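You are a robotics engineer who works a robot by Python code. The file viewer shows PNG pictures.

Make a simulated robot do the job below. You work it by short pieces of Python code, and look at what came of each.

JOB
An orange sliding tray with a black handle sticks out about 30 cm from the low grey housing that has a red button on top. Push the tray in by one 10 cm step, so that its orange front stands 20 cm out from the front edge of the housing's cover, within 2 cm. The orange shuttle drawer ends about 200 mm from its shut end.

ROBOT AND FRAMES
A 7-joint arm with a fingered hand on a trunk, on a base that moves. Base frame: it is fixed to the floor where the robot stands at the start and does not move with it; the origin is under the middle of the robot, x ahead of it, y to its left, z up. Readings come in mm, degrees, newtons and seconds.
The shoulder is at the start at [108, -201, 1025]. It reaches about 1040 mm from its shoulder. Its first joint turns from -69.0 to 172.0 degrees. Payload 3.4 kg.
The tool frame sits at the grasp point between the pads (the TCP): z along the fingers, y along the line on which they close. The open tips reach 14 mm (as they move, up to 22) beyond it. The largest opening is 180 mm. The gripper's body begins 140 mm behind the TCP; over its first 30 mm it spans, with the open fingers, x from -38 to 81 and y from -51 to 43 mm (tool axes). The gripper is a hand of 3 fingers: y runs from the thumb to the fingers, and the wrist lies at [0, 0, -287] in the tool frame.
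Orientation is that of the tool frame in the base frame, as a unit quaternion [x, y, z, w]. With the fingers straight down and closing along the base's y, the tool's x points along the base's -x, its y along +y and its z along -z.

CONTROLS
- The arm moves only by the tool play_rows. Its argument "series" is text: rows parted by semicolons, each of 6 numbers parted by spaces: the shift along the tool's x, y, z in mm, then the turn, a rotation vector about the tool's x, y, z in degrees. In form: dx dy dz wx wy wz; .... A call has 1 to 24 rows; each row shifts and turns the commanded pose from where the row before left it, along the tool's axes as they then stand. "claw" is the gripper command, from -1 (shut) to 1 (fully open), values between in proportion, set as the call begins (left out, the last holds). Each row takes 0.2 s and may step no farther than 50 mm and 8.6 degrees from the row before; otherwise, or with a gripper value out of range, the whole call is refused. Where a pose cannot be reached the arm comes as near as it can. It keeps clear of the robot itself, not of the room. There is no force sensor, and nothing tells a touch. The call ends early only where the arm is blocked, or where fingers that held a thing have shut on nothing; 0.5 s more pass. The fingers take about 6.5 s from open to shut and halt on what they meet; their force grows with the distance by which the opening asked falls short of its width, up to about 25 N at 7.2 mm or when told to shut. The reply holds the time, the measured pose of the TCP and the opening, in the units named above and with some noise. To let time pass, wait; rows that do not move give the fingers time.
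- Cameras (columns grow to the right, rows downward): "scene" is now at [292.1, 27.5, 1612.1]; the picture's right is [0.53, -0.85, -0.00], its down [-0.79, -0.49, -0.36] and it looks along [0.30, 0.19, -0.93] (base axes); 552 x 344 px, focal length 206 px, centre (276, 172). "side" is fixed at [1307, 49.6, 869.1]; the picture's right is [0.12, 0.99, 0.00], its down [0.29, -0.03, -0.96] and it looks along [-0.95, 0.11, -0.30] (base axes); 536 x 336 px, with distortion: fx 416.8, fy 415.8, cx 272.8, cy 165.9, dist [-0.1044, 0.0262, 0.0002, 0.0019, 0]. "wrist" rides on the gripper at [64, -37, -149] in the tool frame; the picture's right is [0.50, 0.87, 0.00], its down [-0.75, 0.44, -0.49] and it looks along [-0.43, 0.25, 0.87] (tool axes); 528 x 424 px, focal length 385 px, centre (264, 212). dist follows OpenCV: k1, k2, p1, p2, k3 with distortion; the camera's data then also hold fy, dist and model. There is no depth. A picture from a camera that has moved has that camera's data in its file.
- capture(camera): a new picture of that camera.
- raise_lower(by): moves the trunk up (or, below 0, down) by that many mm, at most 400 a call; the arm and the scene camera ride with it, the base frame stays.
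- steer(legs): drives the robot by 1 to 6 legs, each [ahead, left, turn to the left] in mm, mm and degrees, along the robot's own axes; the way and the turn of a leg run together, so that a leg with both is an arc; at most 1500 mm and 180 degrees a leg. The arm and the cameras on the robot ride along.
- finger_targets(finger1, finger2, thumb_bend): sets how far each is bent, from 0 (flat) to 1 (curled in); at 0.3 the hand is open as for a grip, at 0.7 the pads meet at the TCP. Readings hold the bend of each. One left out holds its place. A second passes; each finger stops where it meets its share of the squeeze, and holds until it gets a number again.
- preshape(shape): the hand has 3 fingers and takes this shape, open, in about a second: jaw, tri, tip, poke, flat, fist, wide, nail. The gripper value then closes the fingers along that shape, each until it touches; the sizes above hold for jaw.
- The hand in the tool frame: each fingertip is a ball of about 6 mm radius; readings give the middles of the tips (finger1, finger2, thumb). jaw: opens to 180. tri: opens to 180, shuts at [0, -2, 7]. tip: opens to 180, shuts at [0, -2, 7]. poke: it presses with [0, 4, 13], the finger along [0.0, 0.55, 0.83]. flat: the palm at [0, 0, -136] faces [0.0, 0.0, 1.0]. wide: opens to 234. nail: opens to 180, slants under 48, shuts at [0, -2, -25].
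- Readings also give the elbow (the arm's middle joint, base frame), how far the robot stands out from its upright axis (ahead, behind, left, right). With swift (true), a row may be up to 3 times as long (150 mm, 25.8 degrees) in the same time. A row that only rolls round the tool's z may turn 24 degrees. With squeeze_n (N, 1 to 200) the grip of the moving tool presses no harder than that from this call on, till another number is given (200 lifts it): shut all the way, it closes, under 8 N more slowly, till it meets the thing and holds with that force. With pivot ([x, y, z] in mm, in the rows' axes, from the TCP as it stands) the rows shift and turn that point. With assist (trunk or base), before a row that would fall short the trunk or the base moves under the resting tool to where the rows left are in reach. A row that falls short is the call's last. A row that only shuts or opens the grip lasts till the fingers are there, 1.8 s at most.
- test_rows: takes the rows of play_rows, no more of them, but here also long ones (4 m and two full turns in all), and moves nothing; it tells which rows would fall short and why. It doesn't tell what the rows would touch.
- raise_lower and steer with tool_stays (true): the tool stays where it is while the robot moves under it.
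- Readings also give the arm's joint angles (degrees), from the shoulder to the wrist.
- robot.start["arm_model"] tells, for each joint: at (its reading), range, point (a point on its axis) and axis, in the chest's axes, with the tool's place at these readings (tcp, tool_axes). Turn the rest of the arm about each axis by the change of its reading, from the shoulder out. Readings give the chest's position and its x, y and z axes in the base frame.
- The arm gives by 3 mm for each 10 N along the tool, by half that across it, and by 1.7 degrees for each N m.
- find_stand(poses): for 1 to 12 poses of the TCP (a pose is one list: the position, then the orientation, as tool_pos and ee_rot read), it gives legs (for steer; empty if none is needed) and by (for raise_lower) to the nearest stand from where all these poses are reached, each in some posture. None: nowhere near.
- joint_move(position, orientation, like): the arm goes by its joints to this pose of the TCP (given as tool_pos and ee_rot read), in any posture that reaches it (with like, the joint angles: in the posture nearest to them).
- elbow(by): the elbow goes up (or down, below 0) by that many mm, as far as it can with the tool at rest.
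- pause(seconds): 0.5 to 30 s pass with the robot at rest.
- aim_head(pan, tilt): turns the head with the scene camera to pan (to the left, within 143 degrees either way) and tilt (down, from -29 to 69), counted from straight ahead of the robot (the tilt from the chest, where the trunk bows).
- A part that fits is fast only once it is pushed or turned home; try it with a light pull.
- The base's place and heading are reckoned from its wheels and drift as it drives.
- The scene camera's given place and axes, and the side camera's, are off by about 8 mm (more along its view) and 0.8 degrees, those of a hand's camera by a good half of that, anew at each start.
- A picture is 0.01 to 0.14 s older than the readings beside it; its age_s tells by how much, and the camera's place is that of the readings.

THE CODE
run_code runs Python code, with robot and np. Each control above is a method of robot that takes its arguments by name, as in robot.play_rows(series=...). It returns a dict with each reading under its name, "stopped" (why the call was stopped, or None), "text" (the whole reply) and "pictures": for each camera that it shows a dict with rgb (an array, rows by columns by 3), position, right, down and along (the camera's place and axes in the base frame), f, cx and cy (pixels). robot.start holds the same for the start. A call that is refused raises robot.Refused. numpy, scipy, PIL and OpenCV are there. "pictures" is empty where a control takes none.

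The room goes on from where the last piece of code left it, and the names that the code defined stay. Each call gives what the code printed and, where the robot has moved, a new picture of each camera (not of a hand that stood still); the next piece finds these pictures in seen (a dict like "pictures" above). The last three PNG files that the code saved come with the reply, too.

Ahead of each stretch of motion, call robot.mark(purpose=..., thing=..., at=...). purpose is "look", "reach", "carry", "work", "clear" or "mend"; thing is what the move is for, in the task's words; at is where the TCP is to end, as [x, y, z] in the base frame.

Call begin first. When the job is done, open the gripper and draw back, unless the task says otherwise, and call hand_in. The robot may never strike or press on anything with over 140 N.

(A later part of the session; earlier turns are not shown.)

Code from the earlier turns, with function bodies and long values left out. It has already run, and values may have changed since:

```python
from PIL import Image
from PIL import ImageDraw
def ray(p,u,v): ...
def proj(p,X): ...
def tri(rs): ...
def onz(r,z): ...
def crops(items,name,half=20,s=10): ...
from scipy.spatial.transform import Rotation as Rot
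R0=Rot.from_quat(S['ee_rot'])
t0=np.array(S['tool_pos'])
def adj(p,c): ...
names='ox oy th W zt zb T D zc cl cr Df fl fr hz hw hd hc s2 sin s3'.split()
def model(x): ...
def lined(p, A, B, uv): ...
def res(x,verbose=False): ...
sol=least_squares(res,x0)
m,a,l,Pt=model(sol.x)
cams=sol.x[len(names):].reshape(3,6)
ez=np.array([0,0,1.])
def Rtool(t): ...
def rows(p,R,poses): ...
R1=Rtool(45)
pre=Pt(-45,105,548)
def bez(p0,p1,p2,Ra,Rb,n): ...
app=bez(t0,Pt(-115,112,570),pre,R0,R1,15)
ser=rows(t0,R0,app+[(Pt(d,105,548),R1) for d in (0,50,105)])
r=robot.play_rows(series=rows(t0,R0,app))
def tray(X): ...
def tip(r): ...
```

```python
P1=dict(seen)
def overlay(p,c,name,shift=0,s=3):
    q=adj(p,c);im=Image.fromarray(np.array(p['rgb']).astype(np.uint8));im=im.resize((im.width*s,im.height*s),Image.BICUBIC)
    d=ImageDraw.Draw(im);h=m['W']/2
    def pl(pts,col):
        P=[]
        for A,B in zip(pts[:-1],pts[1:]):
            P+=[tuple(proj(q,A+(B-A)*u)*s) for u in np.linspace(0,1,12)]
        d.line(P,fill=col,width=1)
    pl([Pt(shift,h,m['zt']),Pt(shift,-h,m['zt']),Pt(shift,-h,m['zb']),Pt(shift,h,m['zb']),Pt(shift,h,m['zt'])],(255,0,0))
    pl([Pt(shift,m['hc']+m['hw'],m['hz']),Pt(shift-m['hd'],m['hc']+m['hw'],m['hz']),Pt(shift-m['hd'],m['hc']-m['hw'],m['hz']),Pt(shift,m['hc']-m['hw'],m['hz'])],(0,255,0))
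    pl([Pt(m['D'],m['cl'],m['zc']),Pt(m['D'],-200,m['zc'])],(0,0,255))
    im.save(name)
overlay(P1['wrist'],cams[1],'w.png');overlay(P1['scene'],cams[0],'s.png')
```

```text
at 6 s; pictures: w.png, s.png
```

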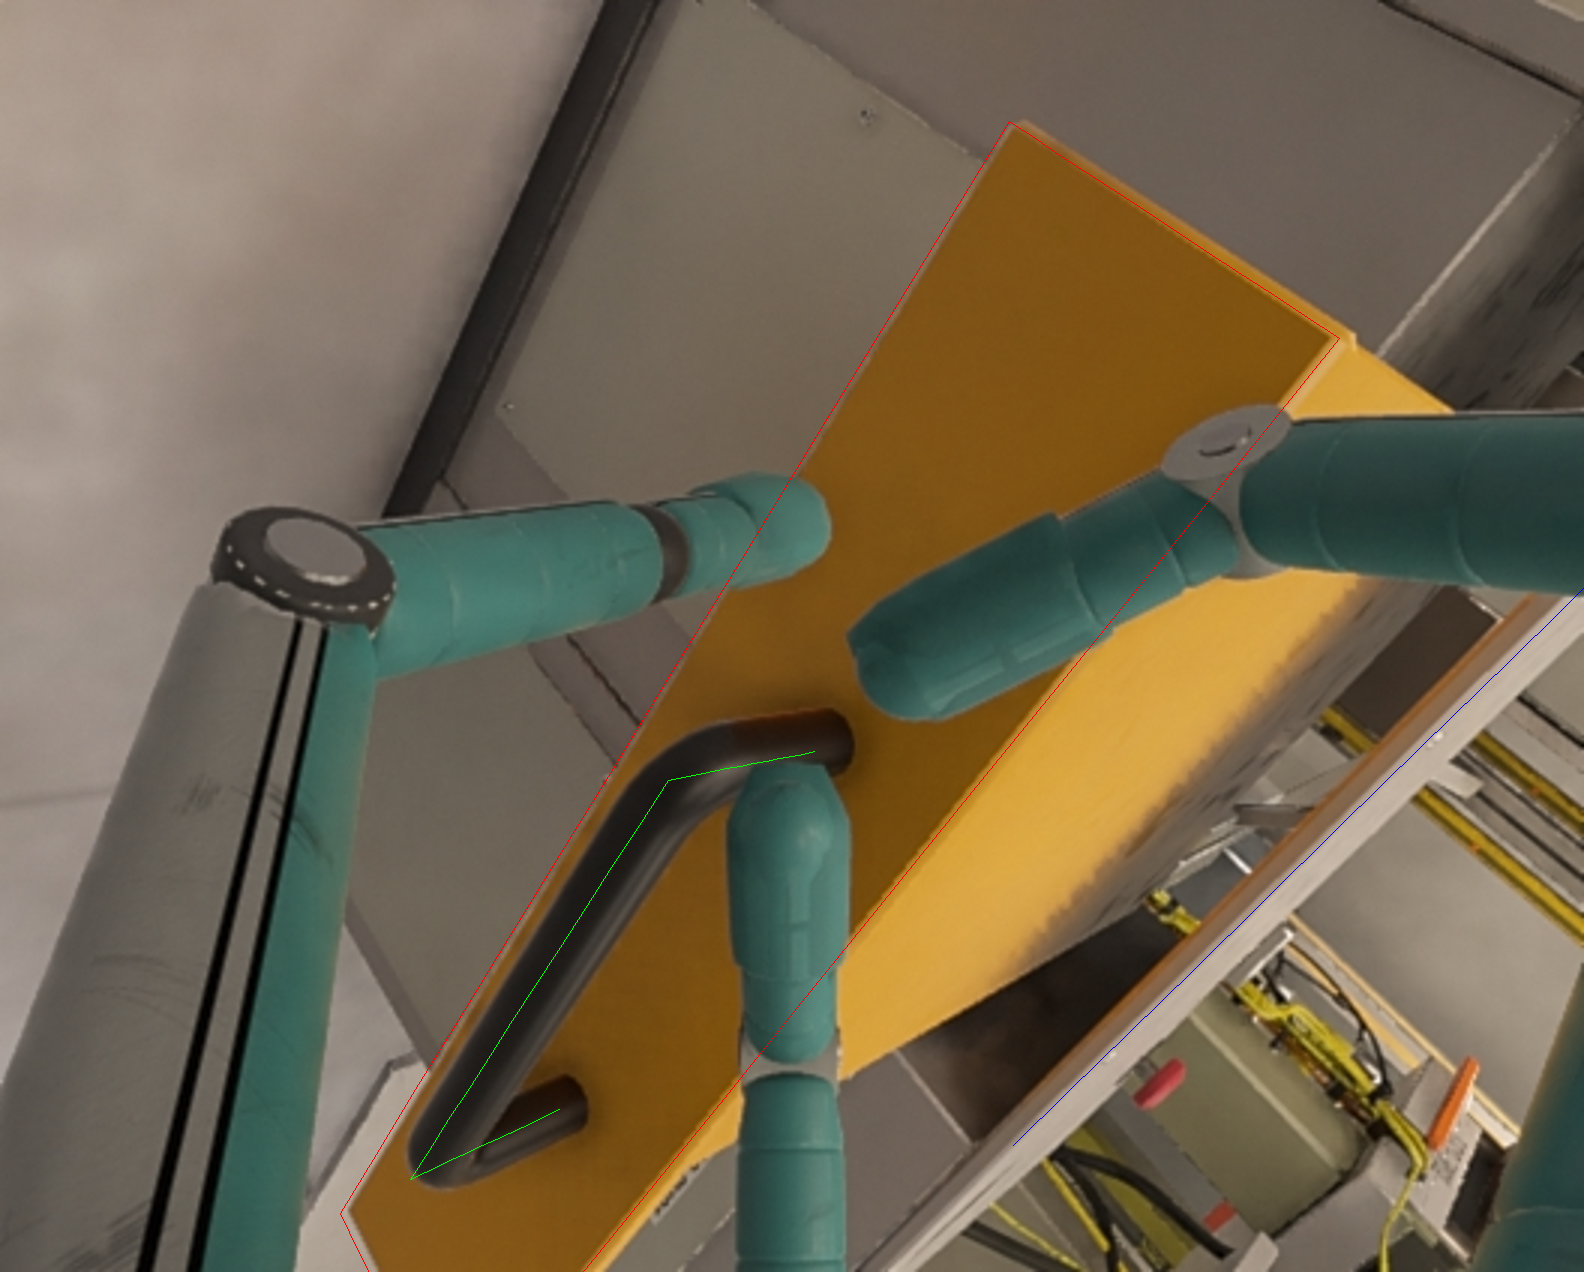

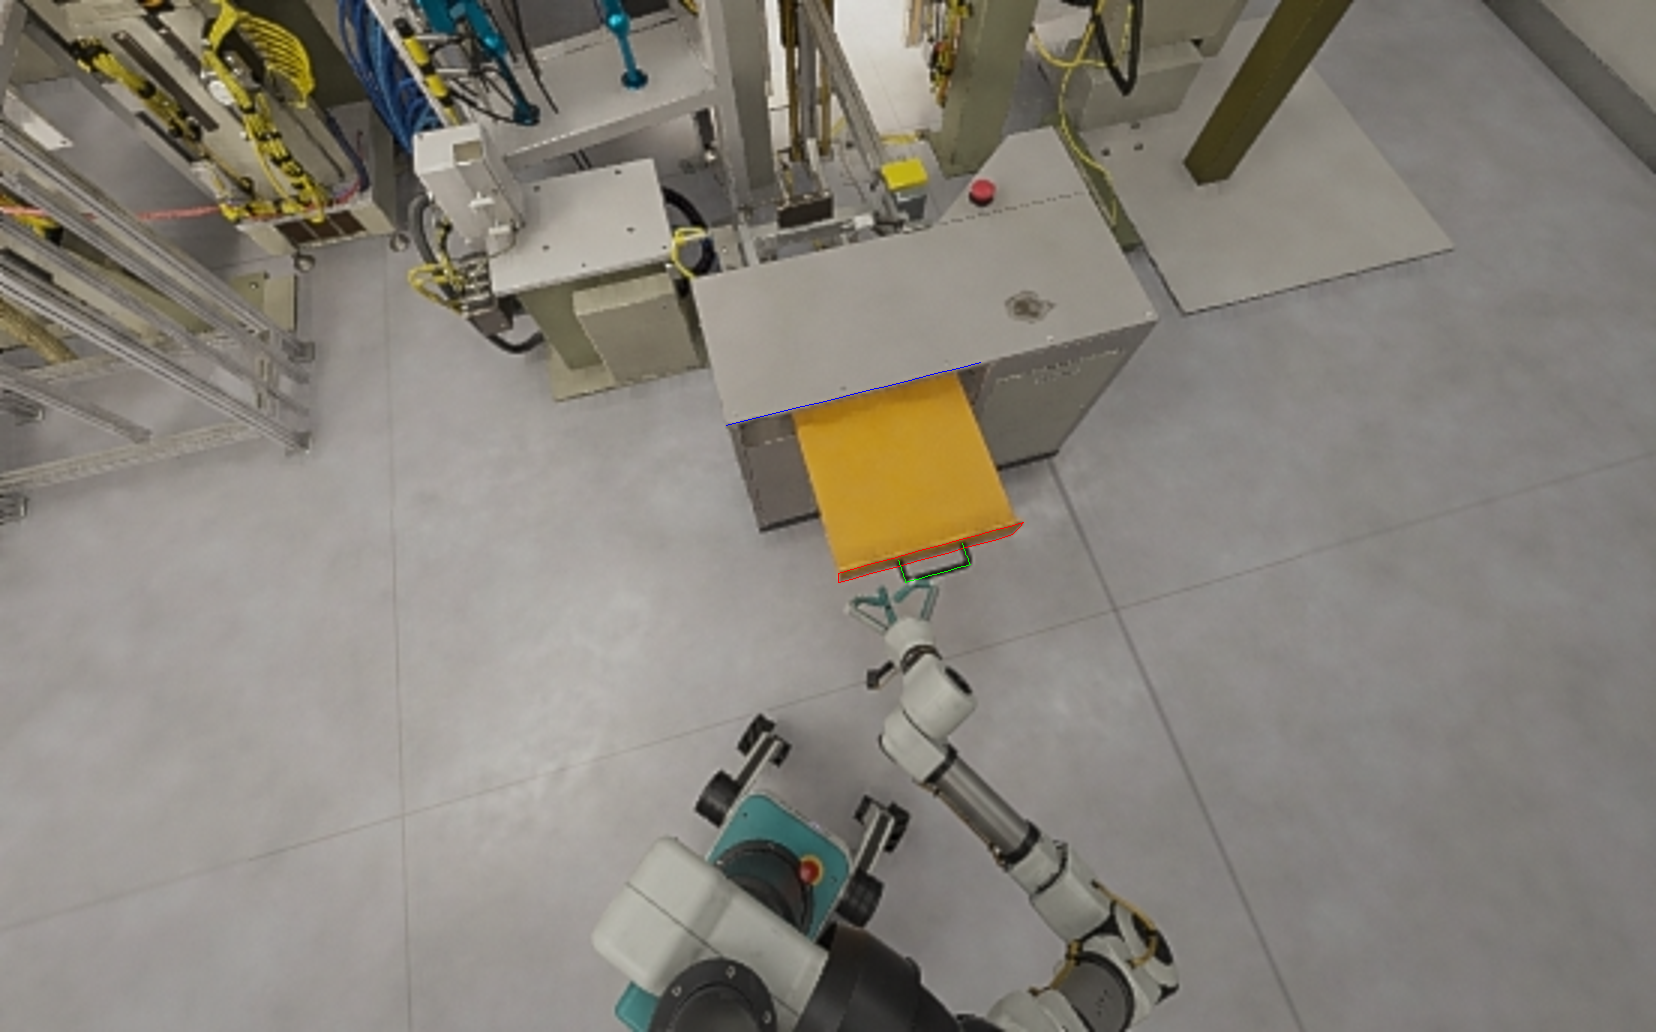

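```python
end=Pt(100,105,548)
v=np.array([.4,.75,.85,.85,.85,.85,.9]+[1]*12+[.9,.75,.55,.35,.15]);u=np.cumsum(v)/v.sum()
robot.mark(purpose="work",thing="orange sliding tray",at=[round(float(x),1) for x in end])
r=robot.play_rows(series=rows(pre,R1,[(pre+(end-pre)*k,R1) for k in u]));print(r['text'])
print(tray(r['tool_pos']),tray(tip(r)))
r_push=r
```

```text
t: 10.8
tool_pos: [642.0, 190.5, 548.3]
ee_rot: [0.332, 0.863, 0.355, 0.137]
width: 0.2
shape: poke
bend: [0.74, 0.74, 0.7]
fingertips: [[14.2, 7.7, -46.2], [-14.5, 9.1, -46.4], [-0.5, 0.5, 8.0]]
joint angles: [54.3, 16.7, -76.4, 101.3, 15.6, -55.6, 35.1]
elbow: [337.3, -282.4, 727.3]
joints allow a turn about the tool's z of: [200.0, -300.0]
trunk travel left (down, up): [-136.0, 406.0]
robot x, y, heading: [1.6, 4.6, -0.3]
stands out: [686.0, 281.0, 265.0, 350.0]
chest position: [93.5, -3.0, 1030.1]
chest axes: [[0.9538, 0.0009, -0.3006], [0.0, 1.0, 0.0029], [0.3006, -0.0028, 0.9538]]
head pan, tilt: [31.7, 68.8]
[ 99.5 106.1 548.3] [105.5 105.6 543. ]
at 11 s; pictures: scene, wrist, side
```

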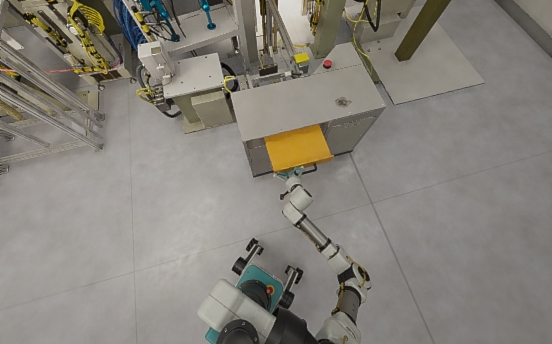

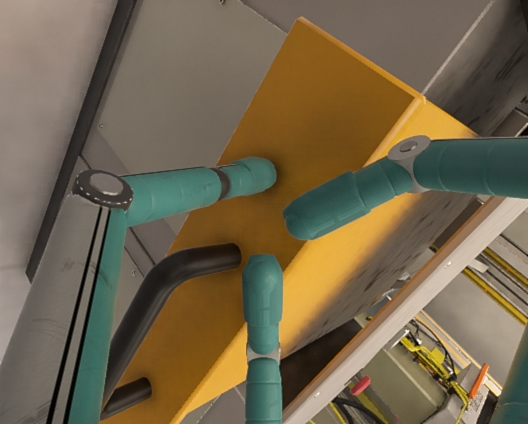

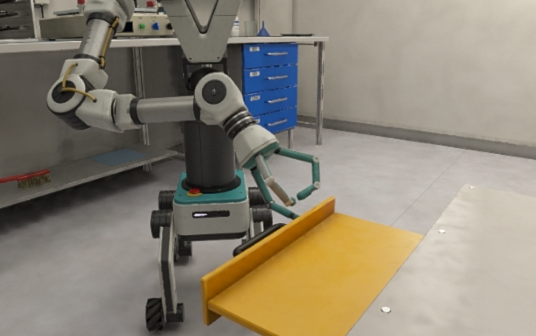

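```python
P2=dict(seen)
for k,i in (('scene',0),('wrist',1),('side',2)): overlay(P2[k],cams[i],k+'2.png',shift=111)
q=adj(P2['side'],cams[2])
print(tray(onz(ray(q,201,277.5),m['zt'])),tray(onz(ray(q,332,196),m['zt'])))
```

```text
[ 106.3 -167.7  577.7] [108.8 171.5 577.7]
at 11 s; pictures: scene2.png, wrist2.png, side2.png
```

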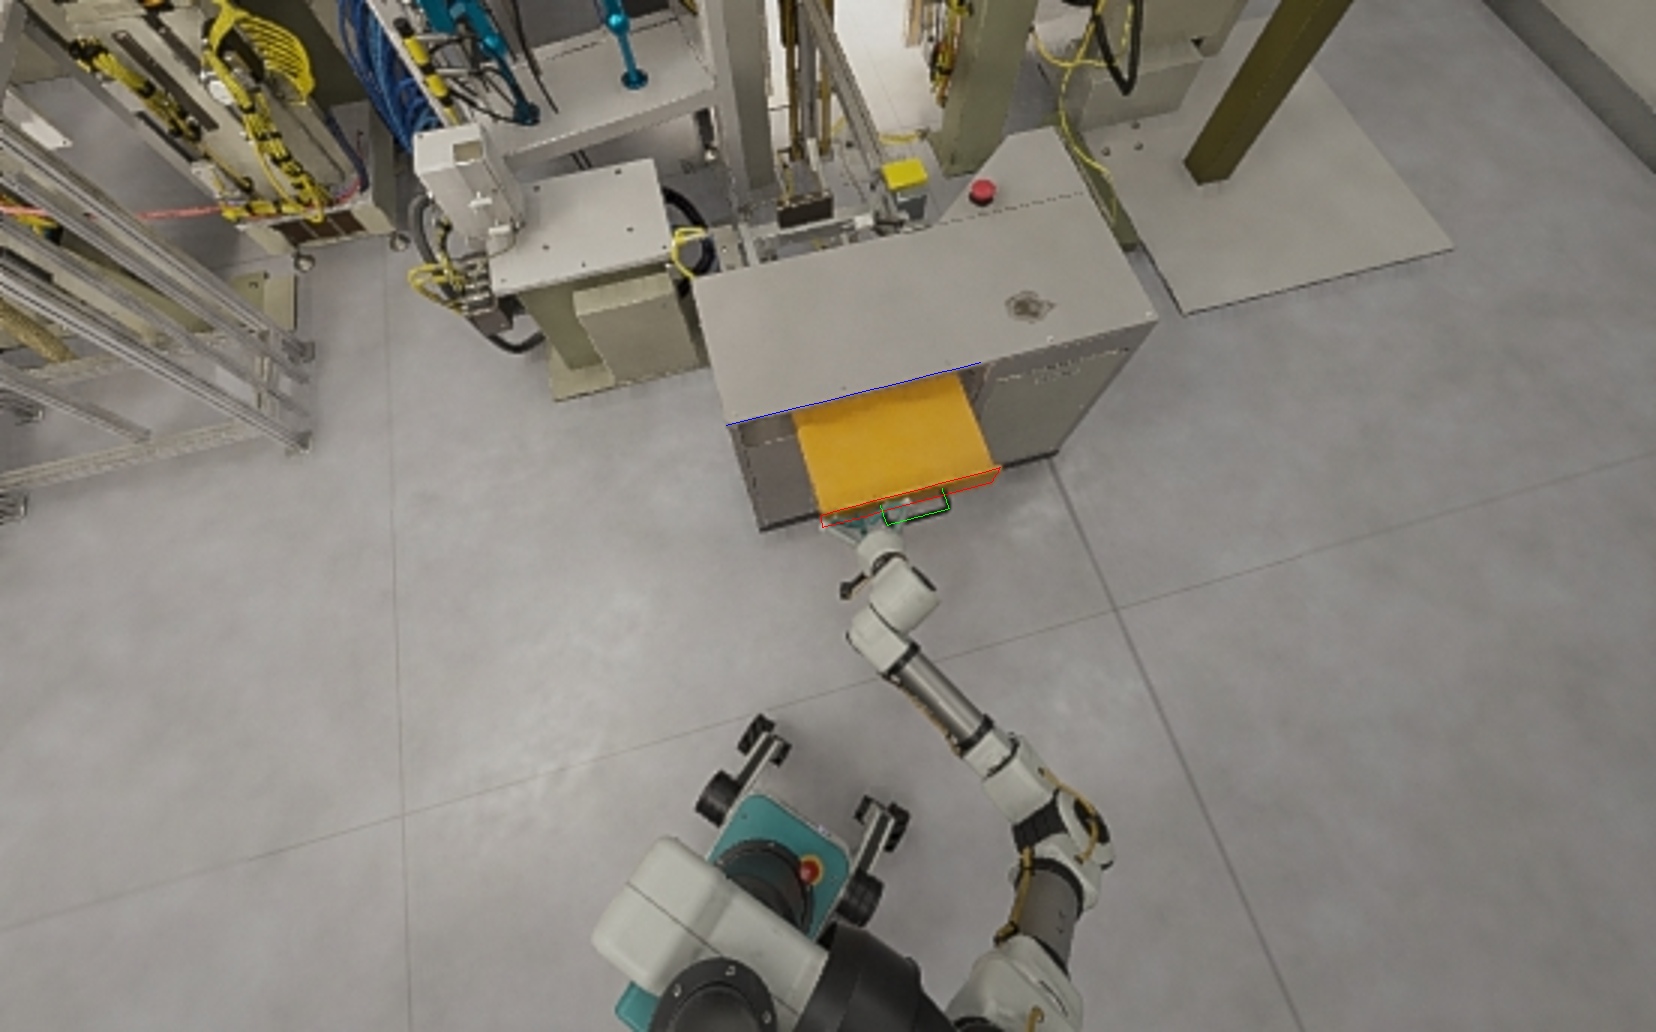

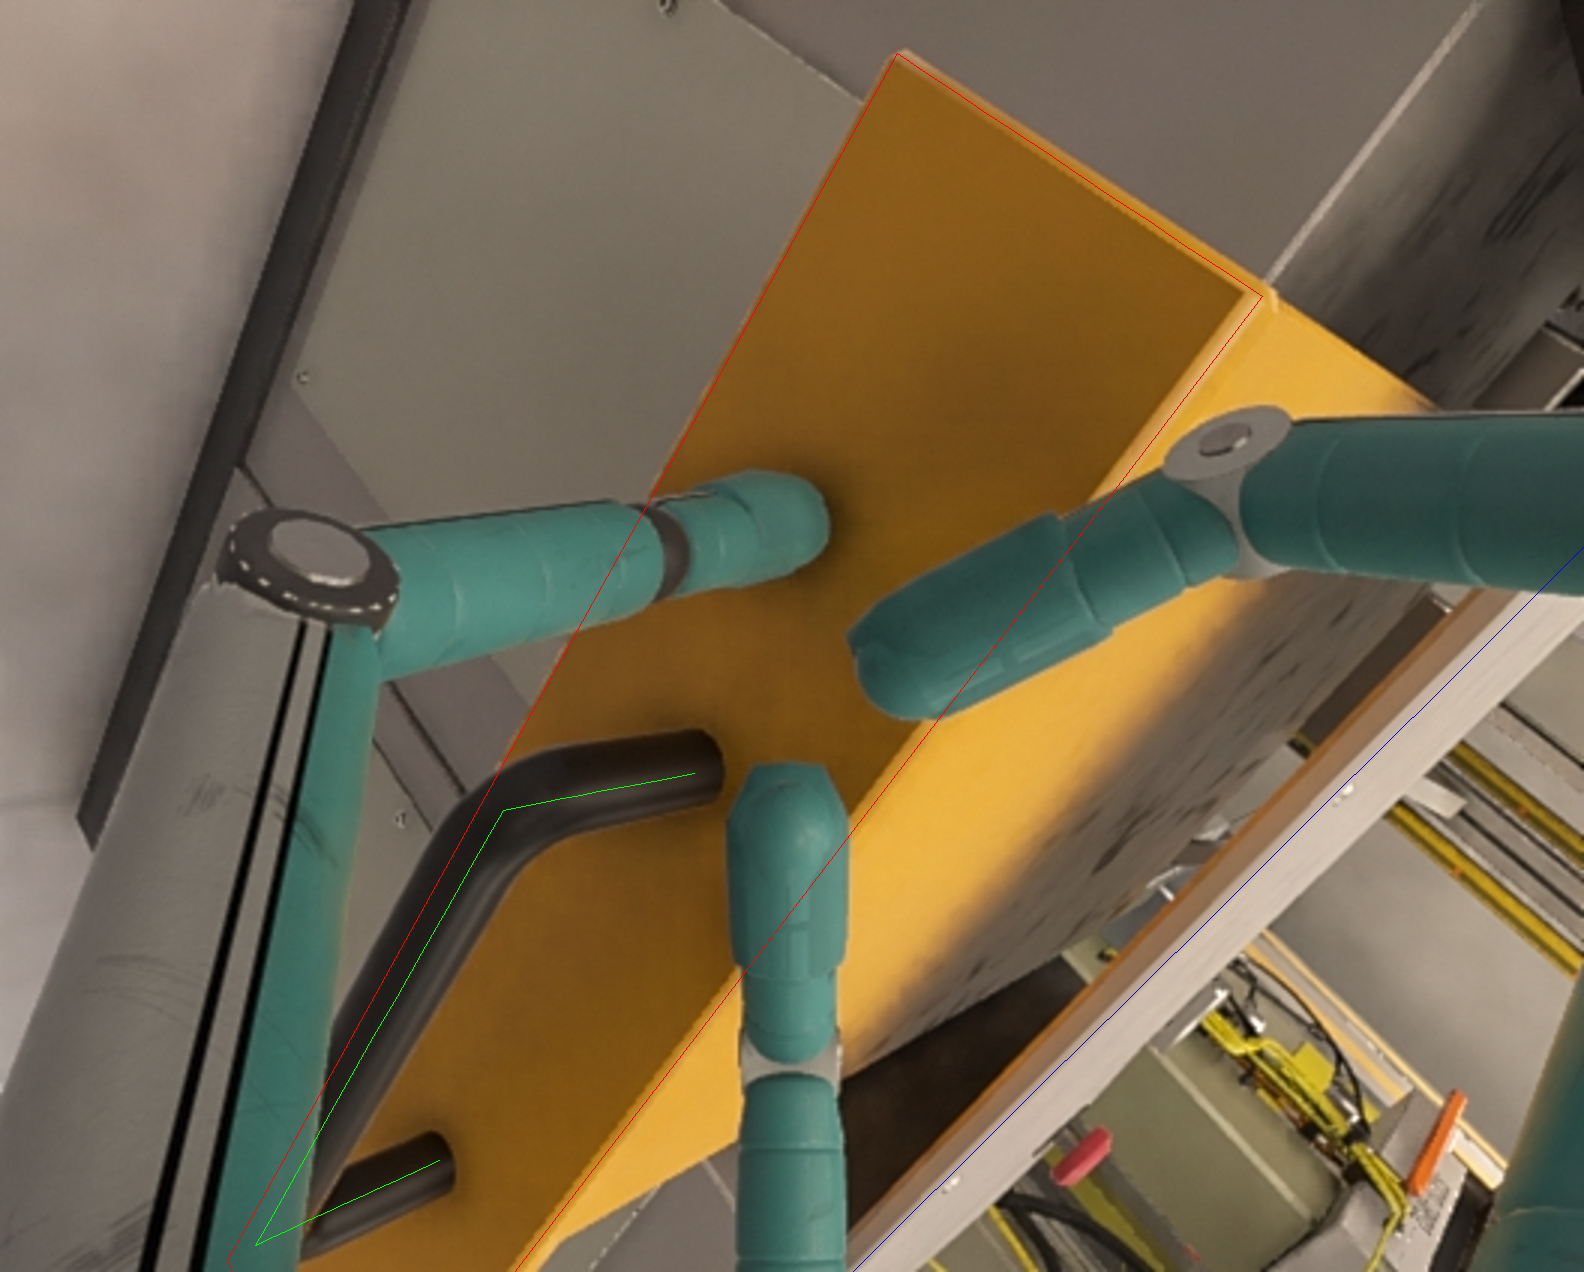

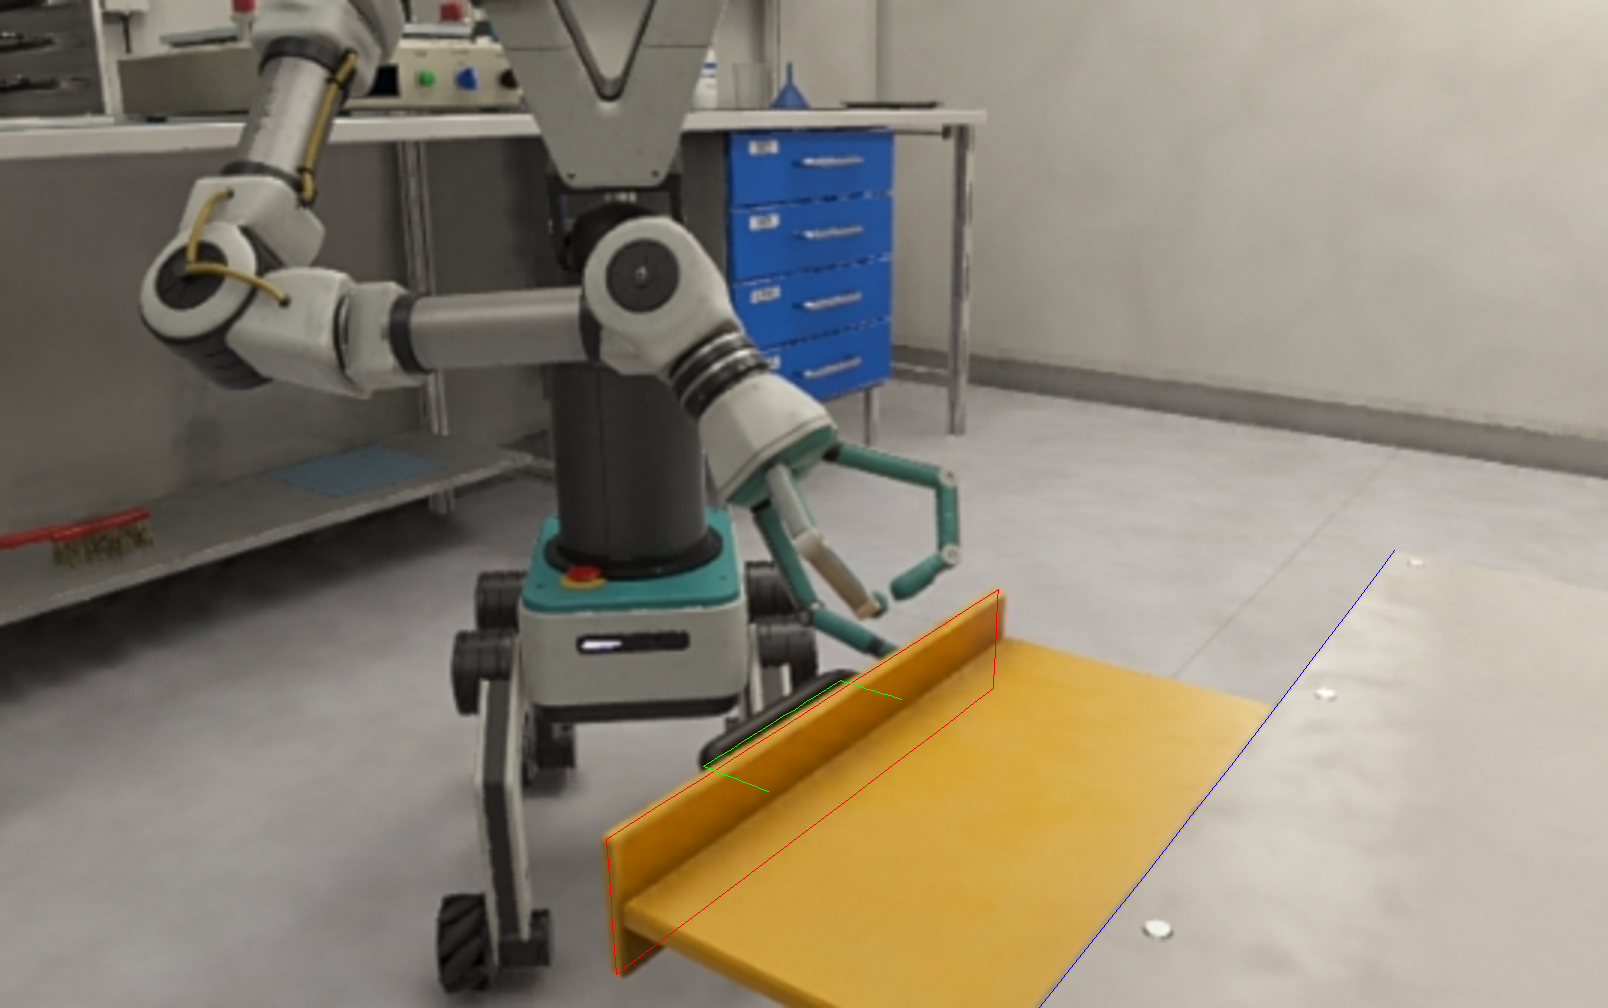

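```python
back=Pt(-55,110,630)
robot.mark(purpose="clear",thing="orange sliding tray",at=[round(float(x),1) for x in back])
r=robot.play_rows(series=rows(end,R1,bez(end,Pt(10,105,555),back,R1,R1,9)),claw=1);print(r['text'])
print(tray(r['tool_pos']))
```

```text
t: 13.0
tool_pos: [534.3, 79.9, 631.0]
ee_rot: [0.333, 0.862, 0.357, 0.138]
width: 0.2
shape: poke
bend: [0.74, 0.74, 0.7]
fingertips: [[14.2, 7.7, -46.2], [-14.5, 9.1, -46.4], [0.4, -0.4, 6.4]]
joint angles: [48.7, 36.4, -74.7, 134.1, 13.0, -67.3, 39.6]
elbow: [285.7, -404.0, 750.9]
joints allow a turn about the tool's z of: [170.0, -280.0]
trunk travel left (down, up): [-136.0, 406.0]
robot x, y, heading: [1.6, 4.6, -0.3]
stands out: [579.0, 281.0, 265.0, 481.0]
chest position: [93.2, -3.4, 1030.1]
chest axes: [[0.9538, 0.001, -0.3003], [0.0, 1.0, 0.0033], [0.3003, -0.0032, 0.9538]]
head pan, tilt: [31.7, 68.8]
[-54.8 111.5 631. ]
at 13 s; pictures: scene, wrist, side
```

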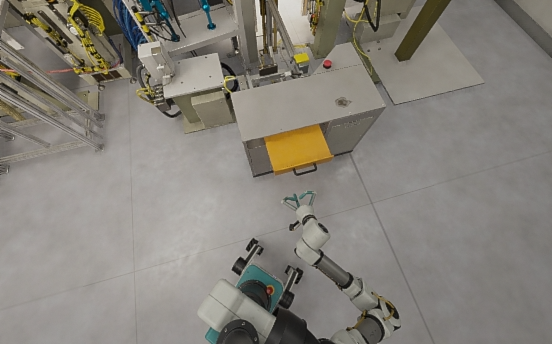

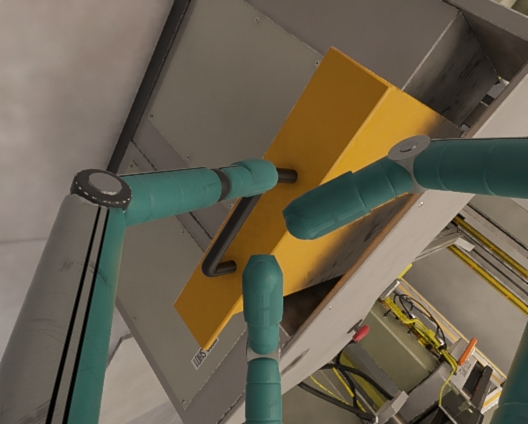

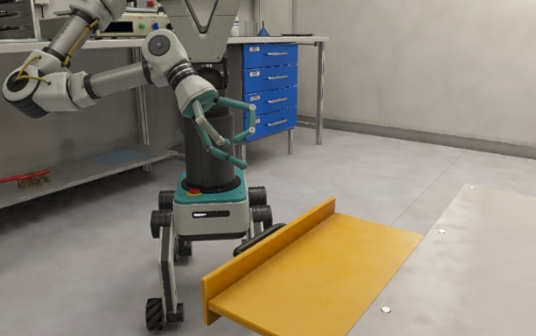

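```python
r=robot.preshape(shape="jaw");print(r['width'],r['shape'],r['stopped'])
p=robot.capture(camera="side")['pictures']['side']
overlay(p,cams[2],'side3.png',shift=109)
crops([(P2['side'],206,280),(p,206,280),(P2['side'],330,203),(p,330,203)],'c.png')
```

```text
177.9 jaw None
at 14 s; pictures: scene, wrist, side, side3.png, c.png
```

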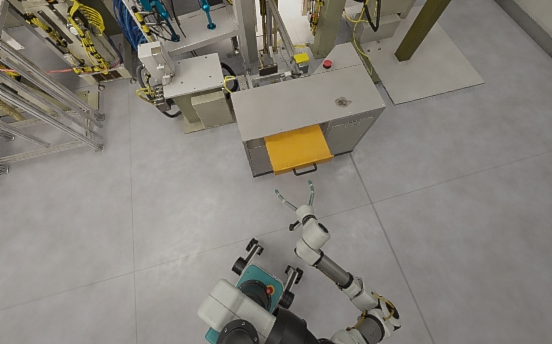

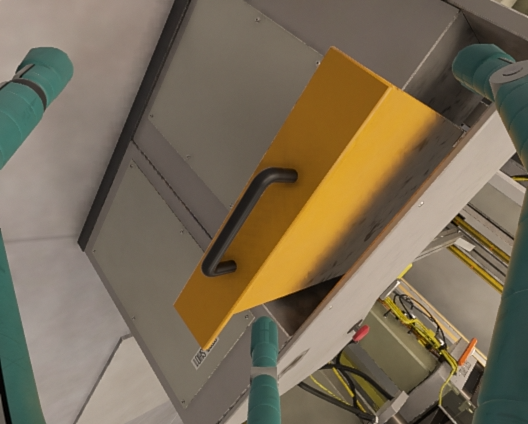

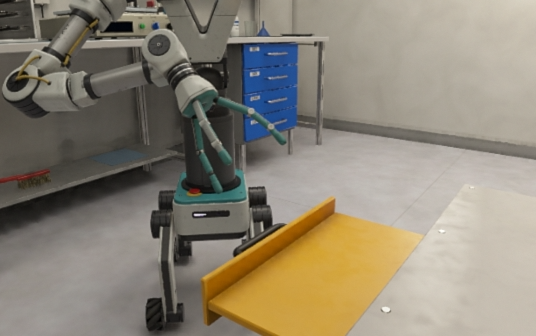

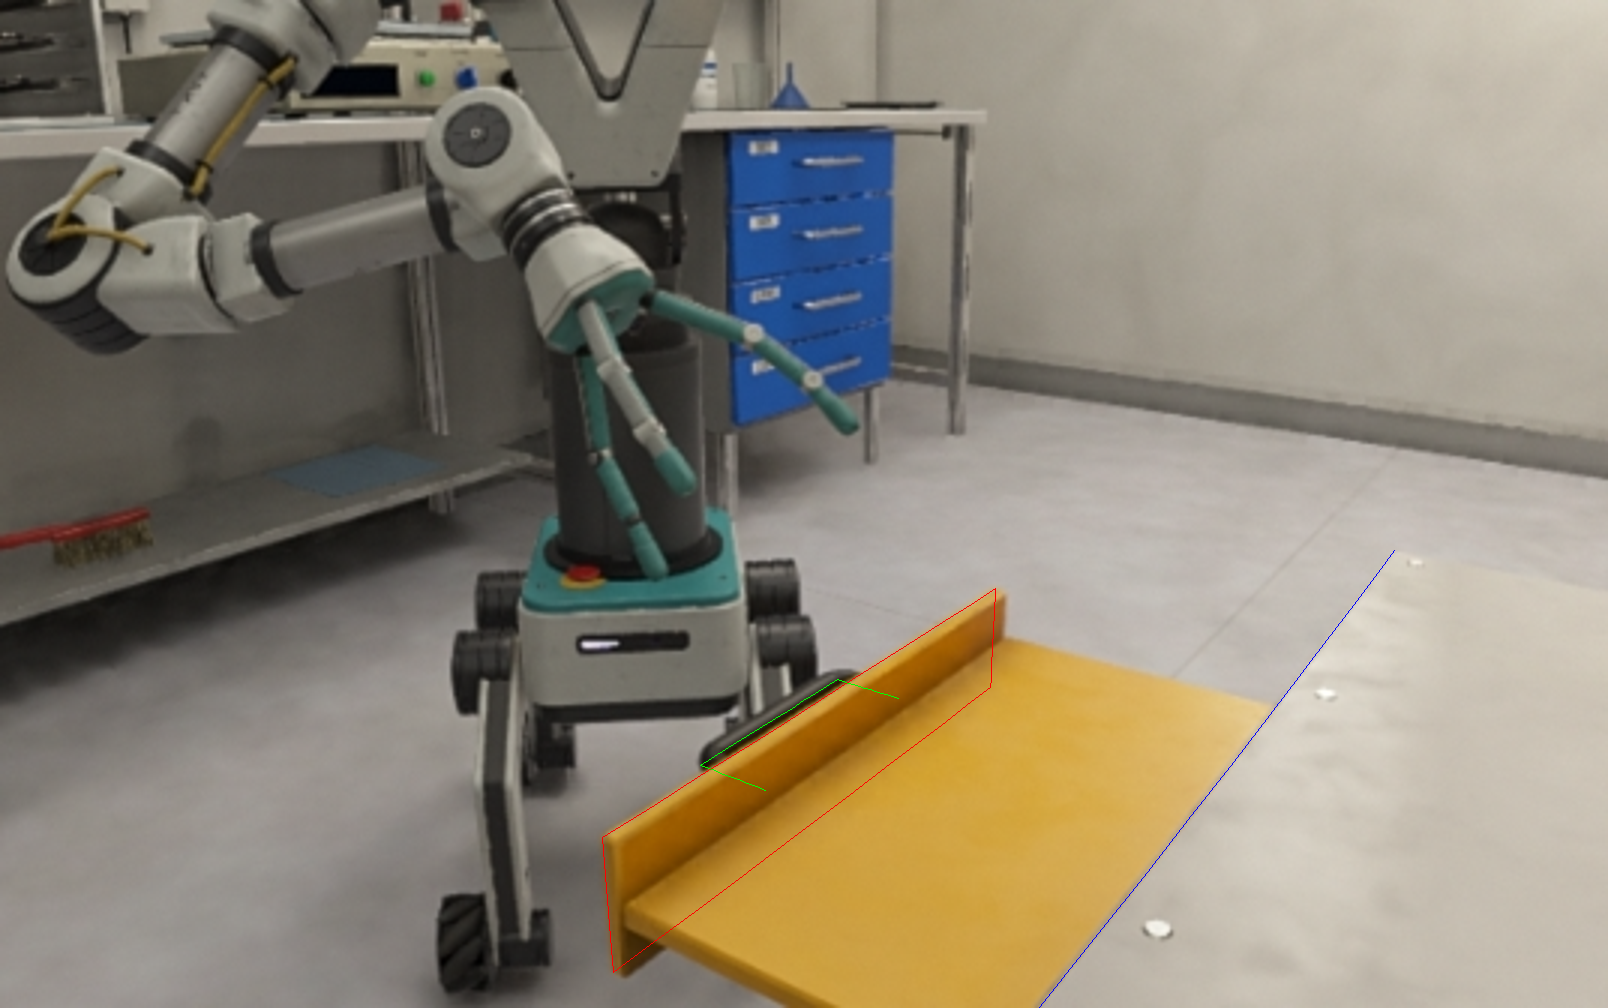

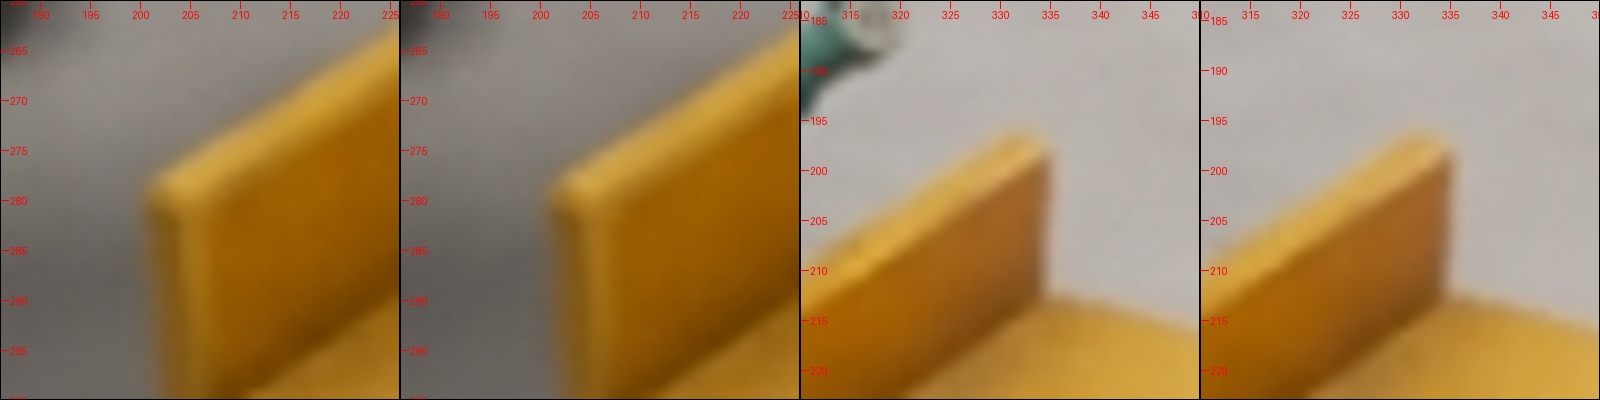

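Request:
hand_in()

```text
Handed in.
```

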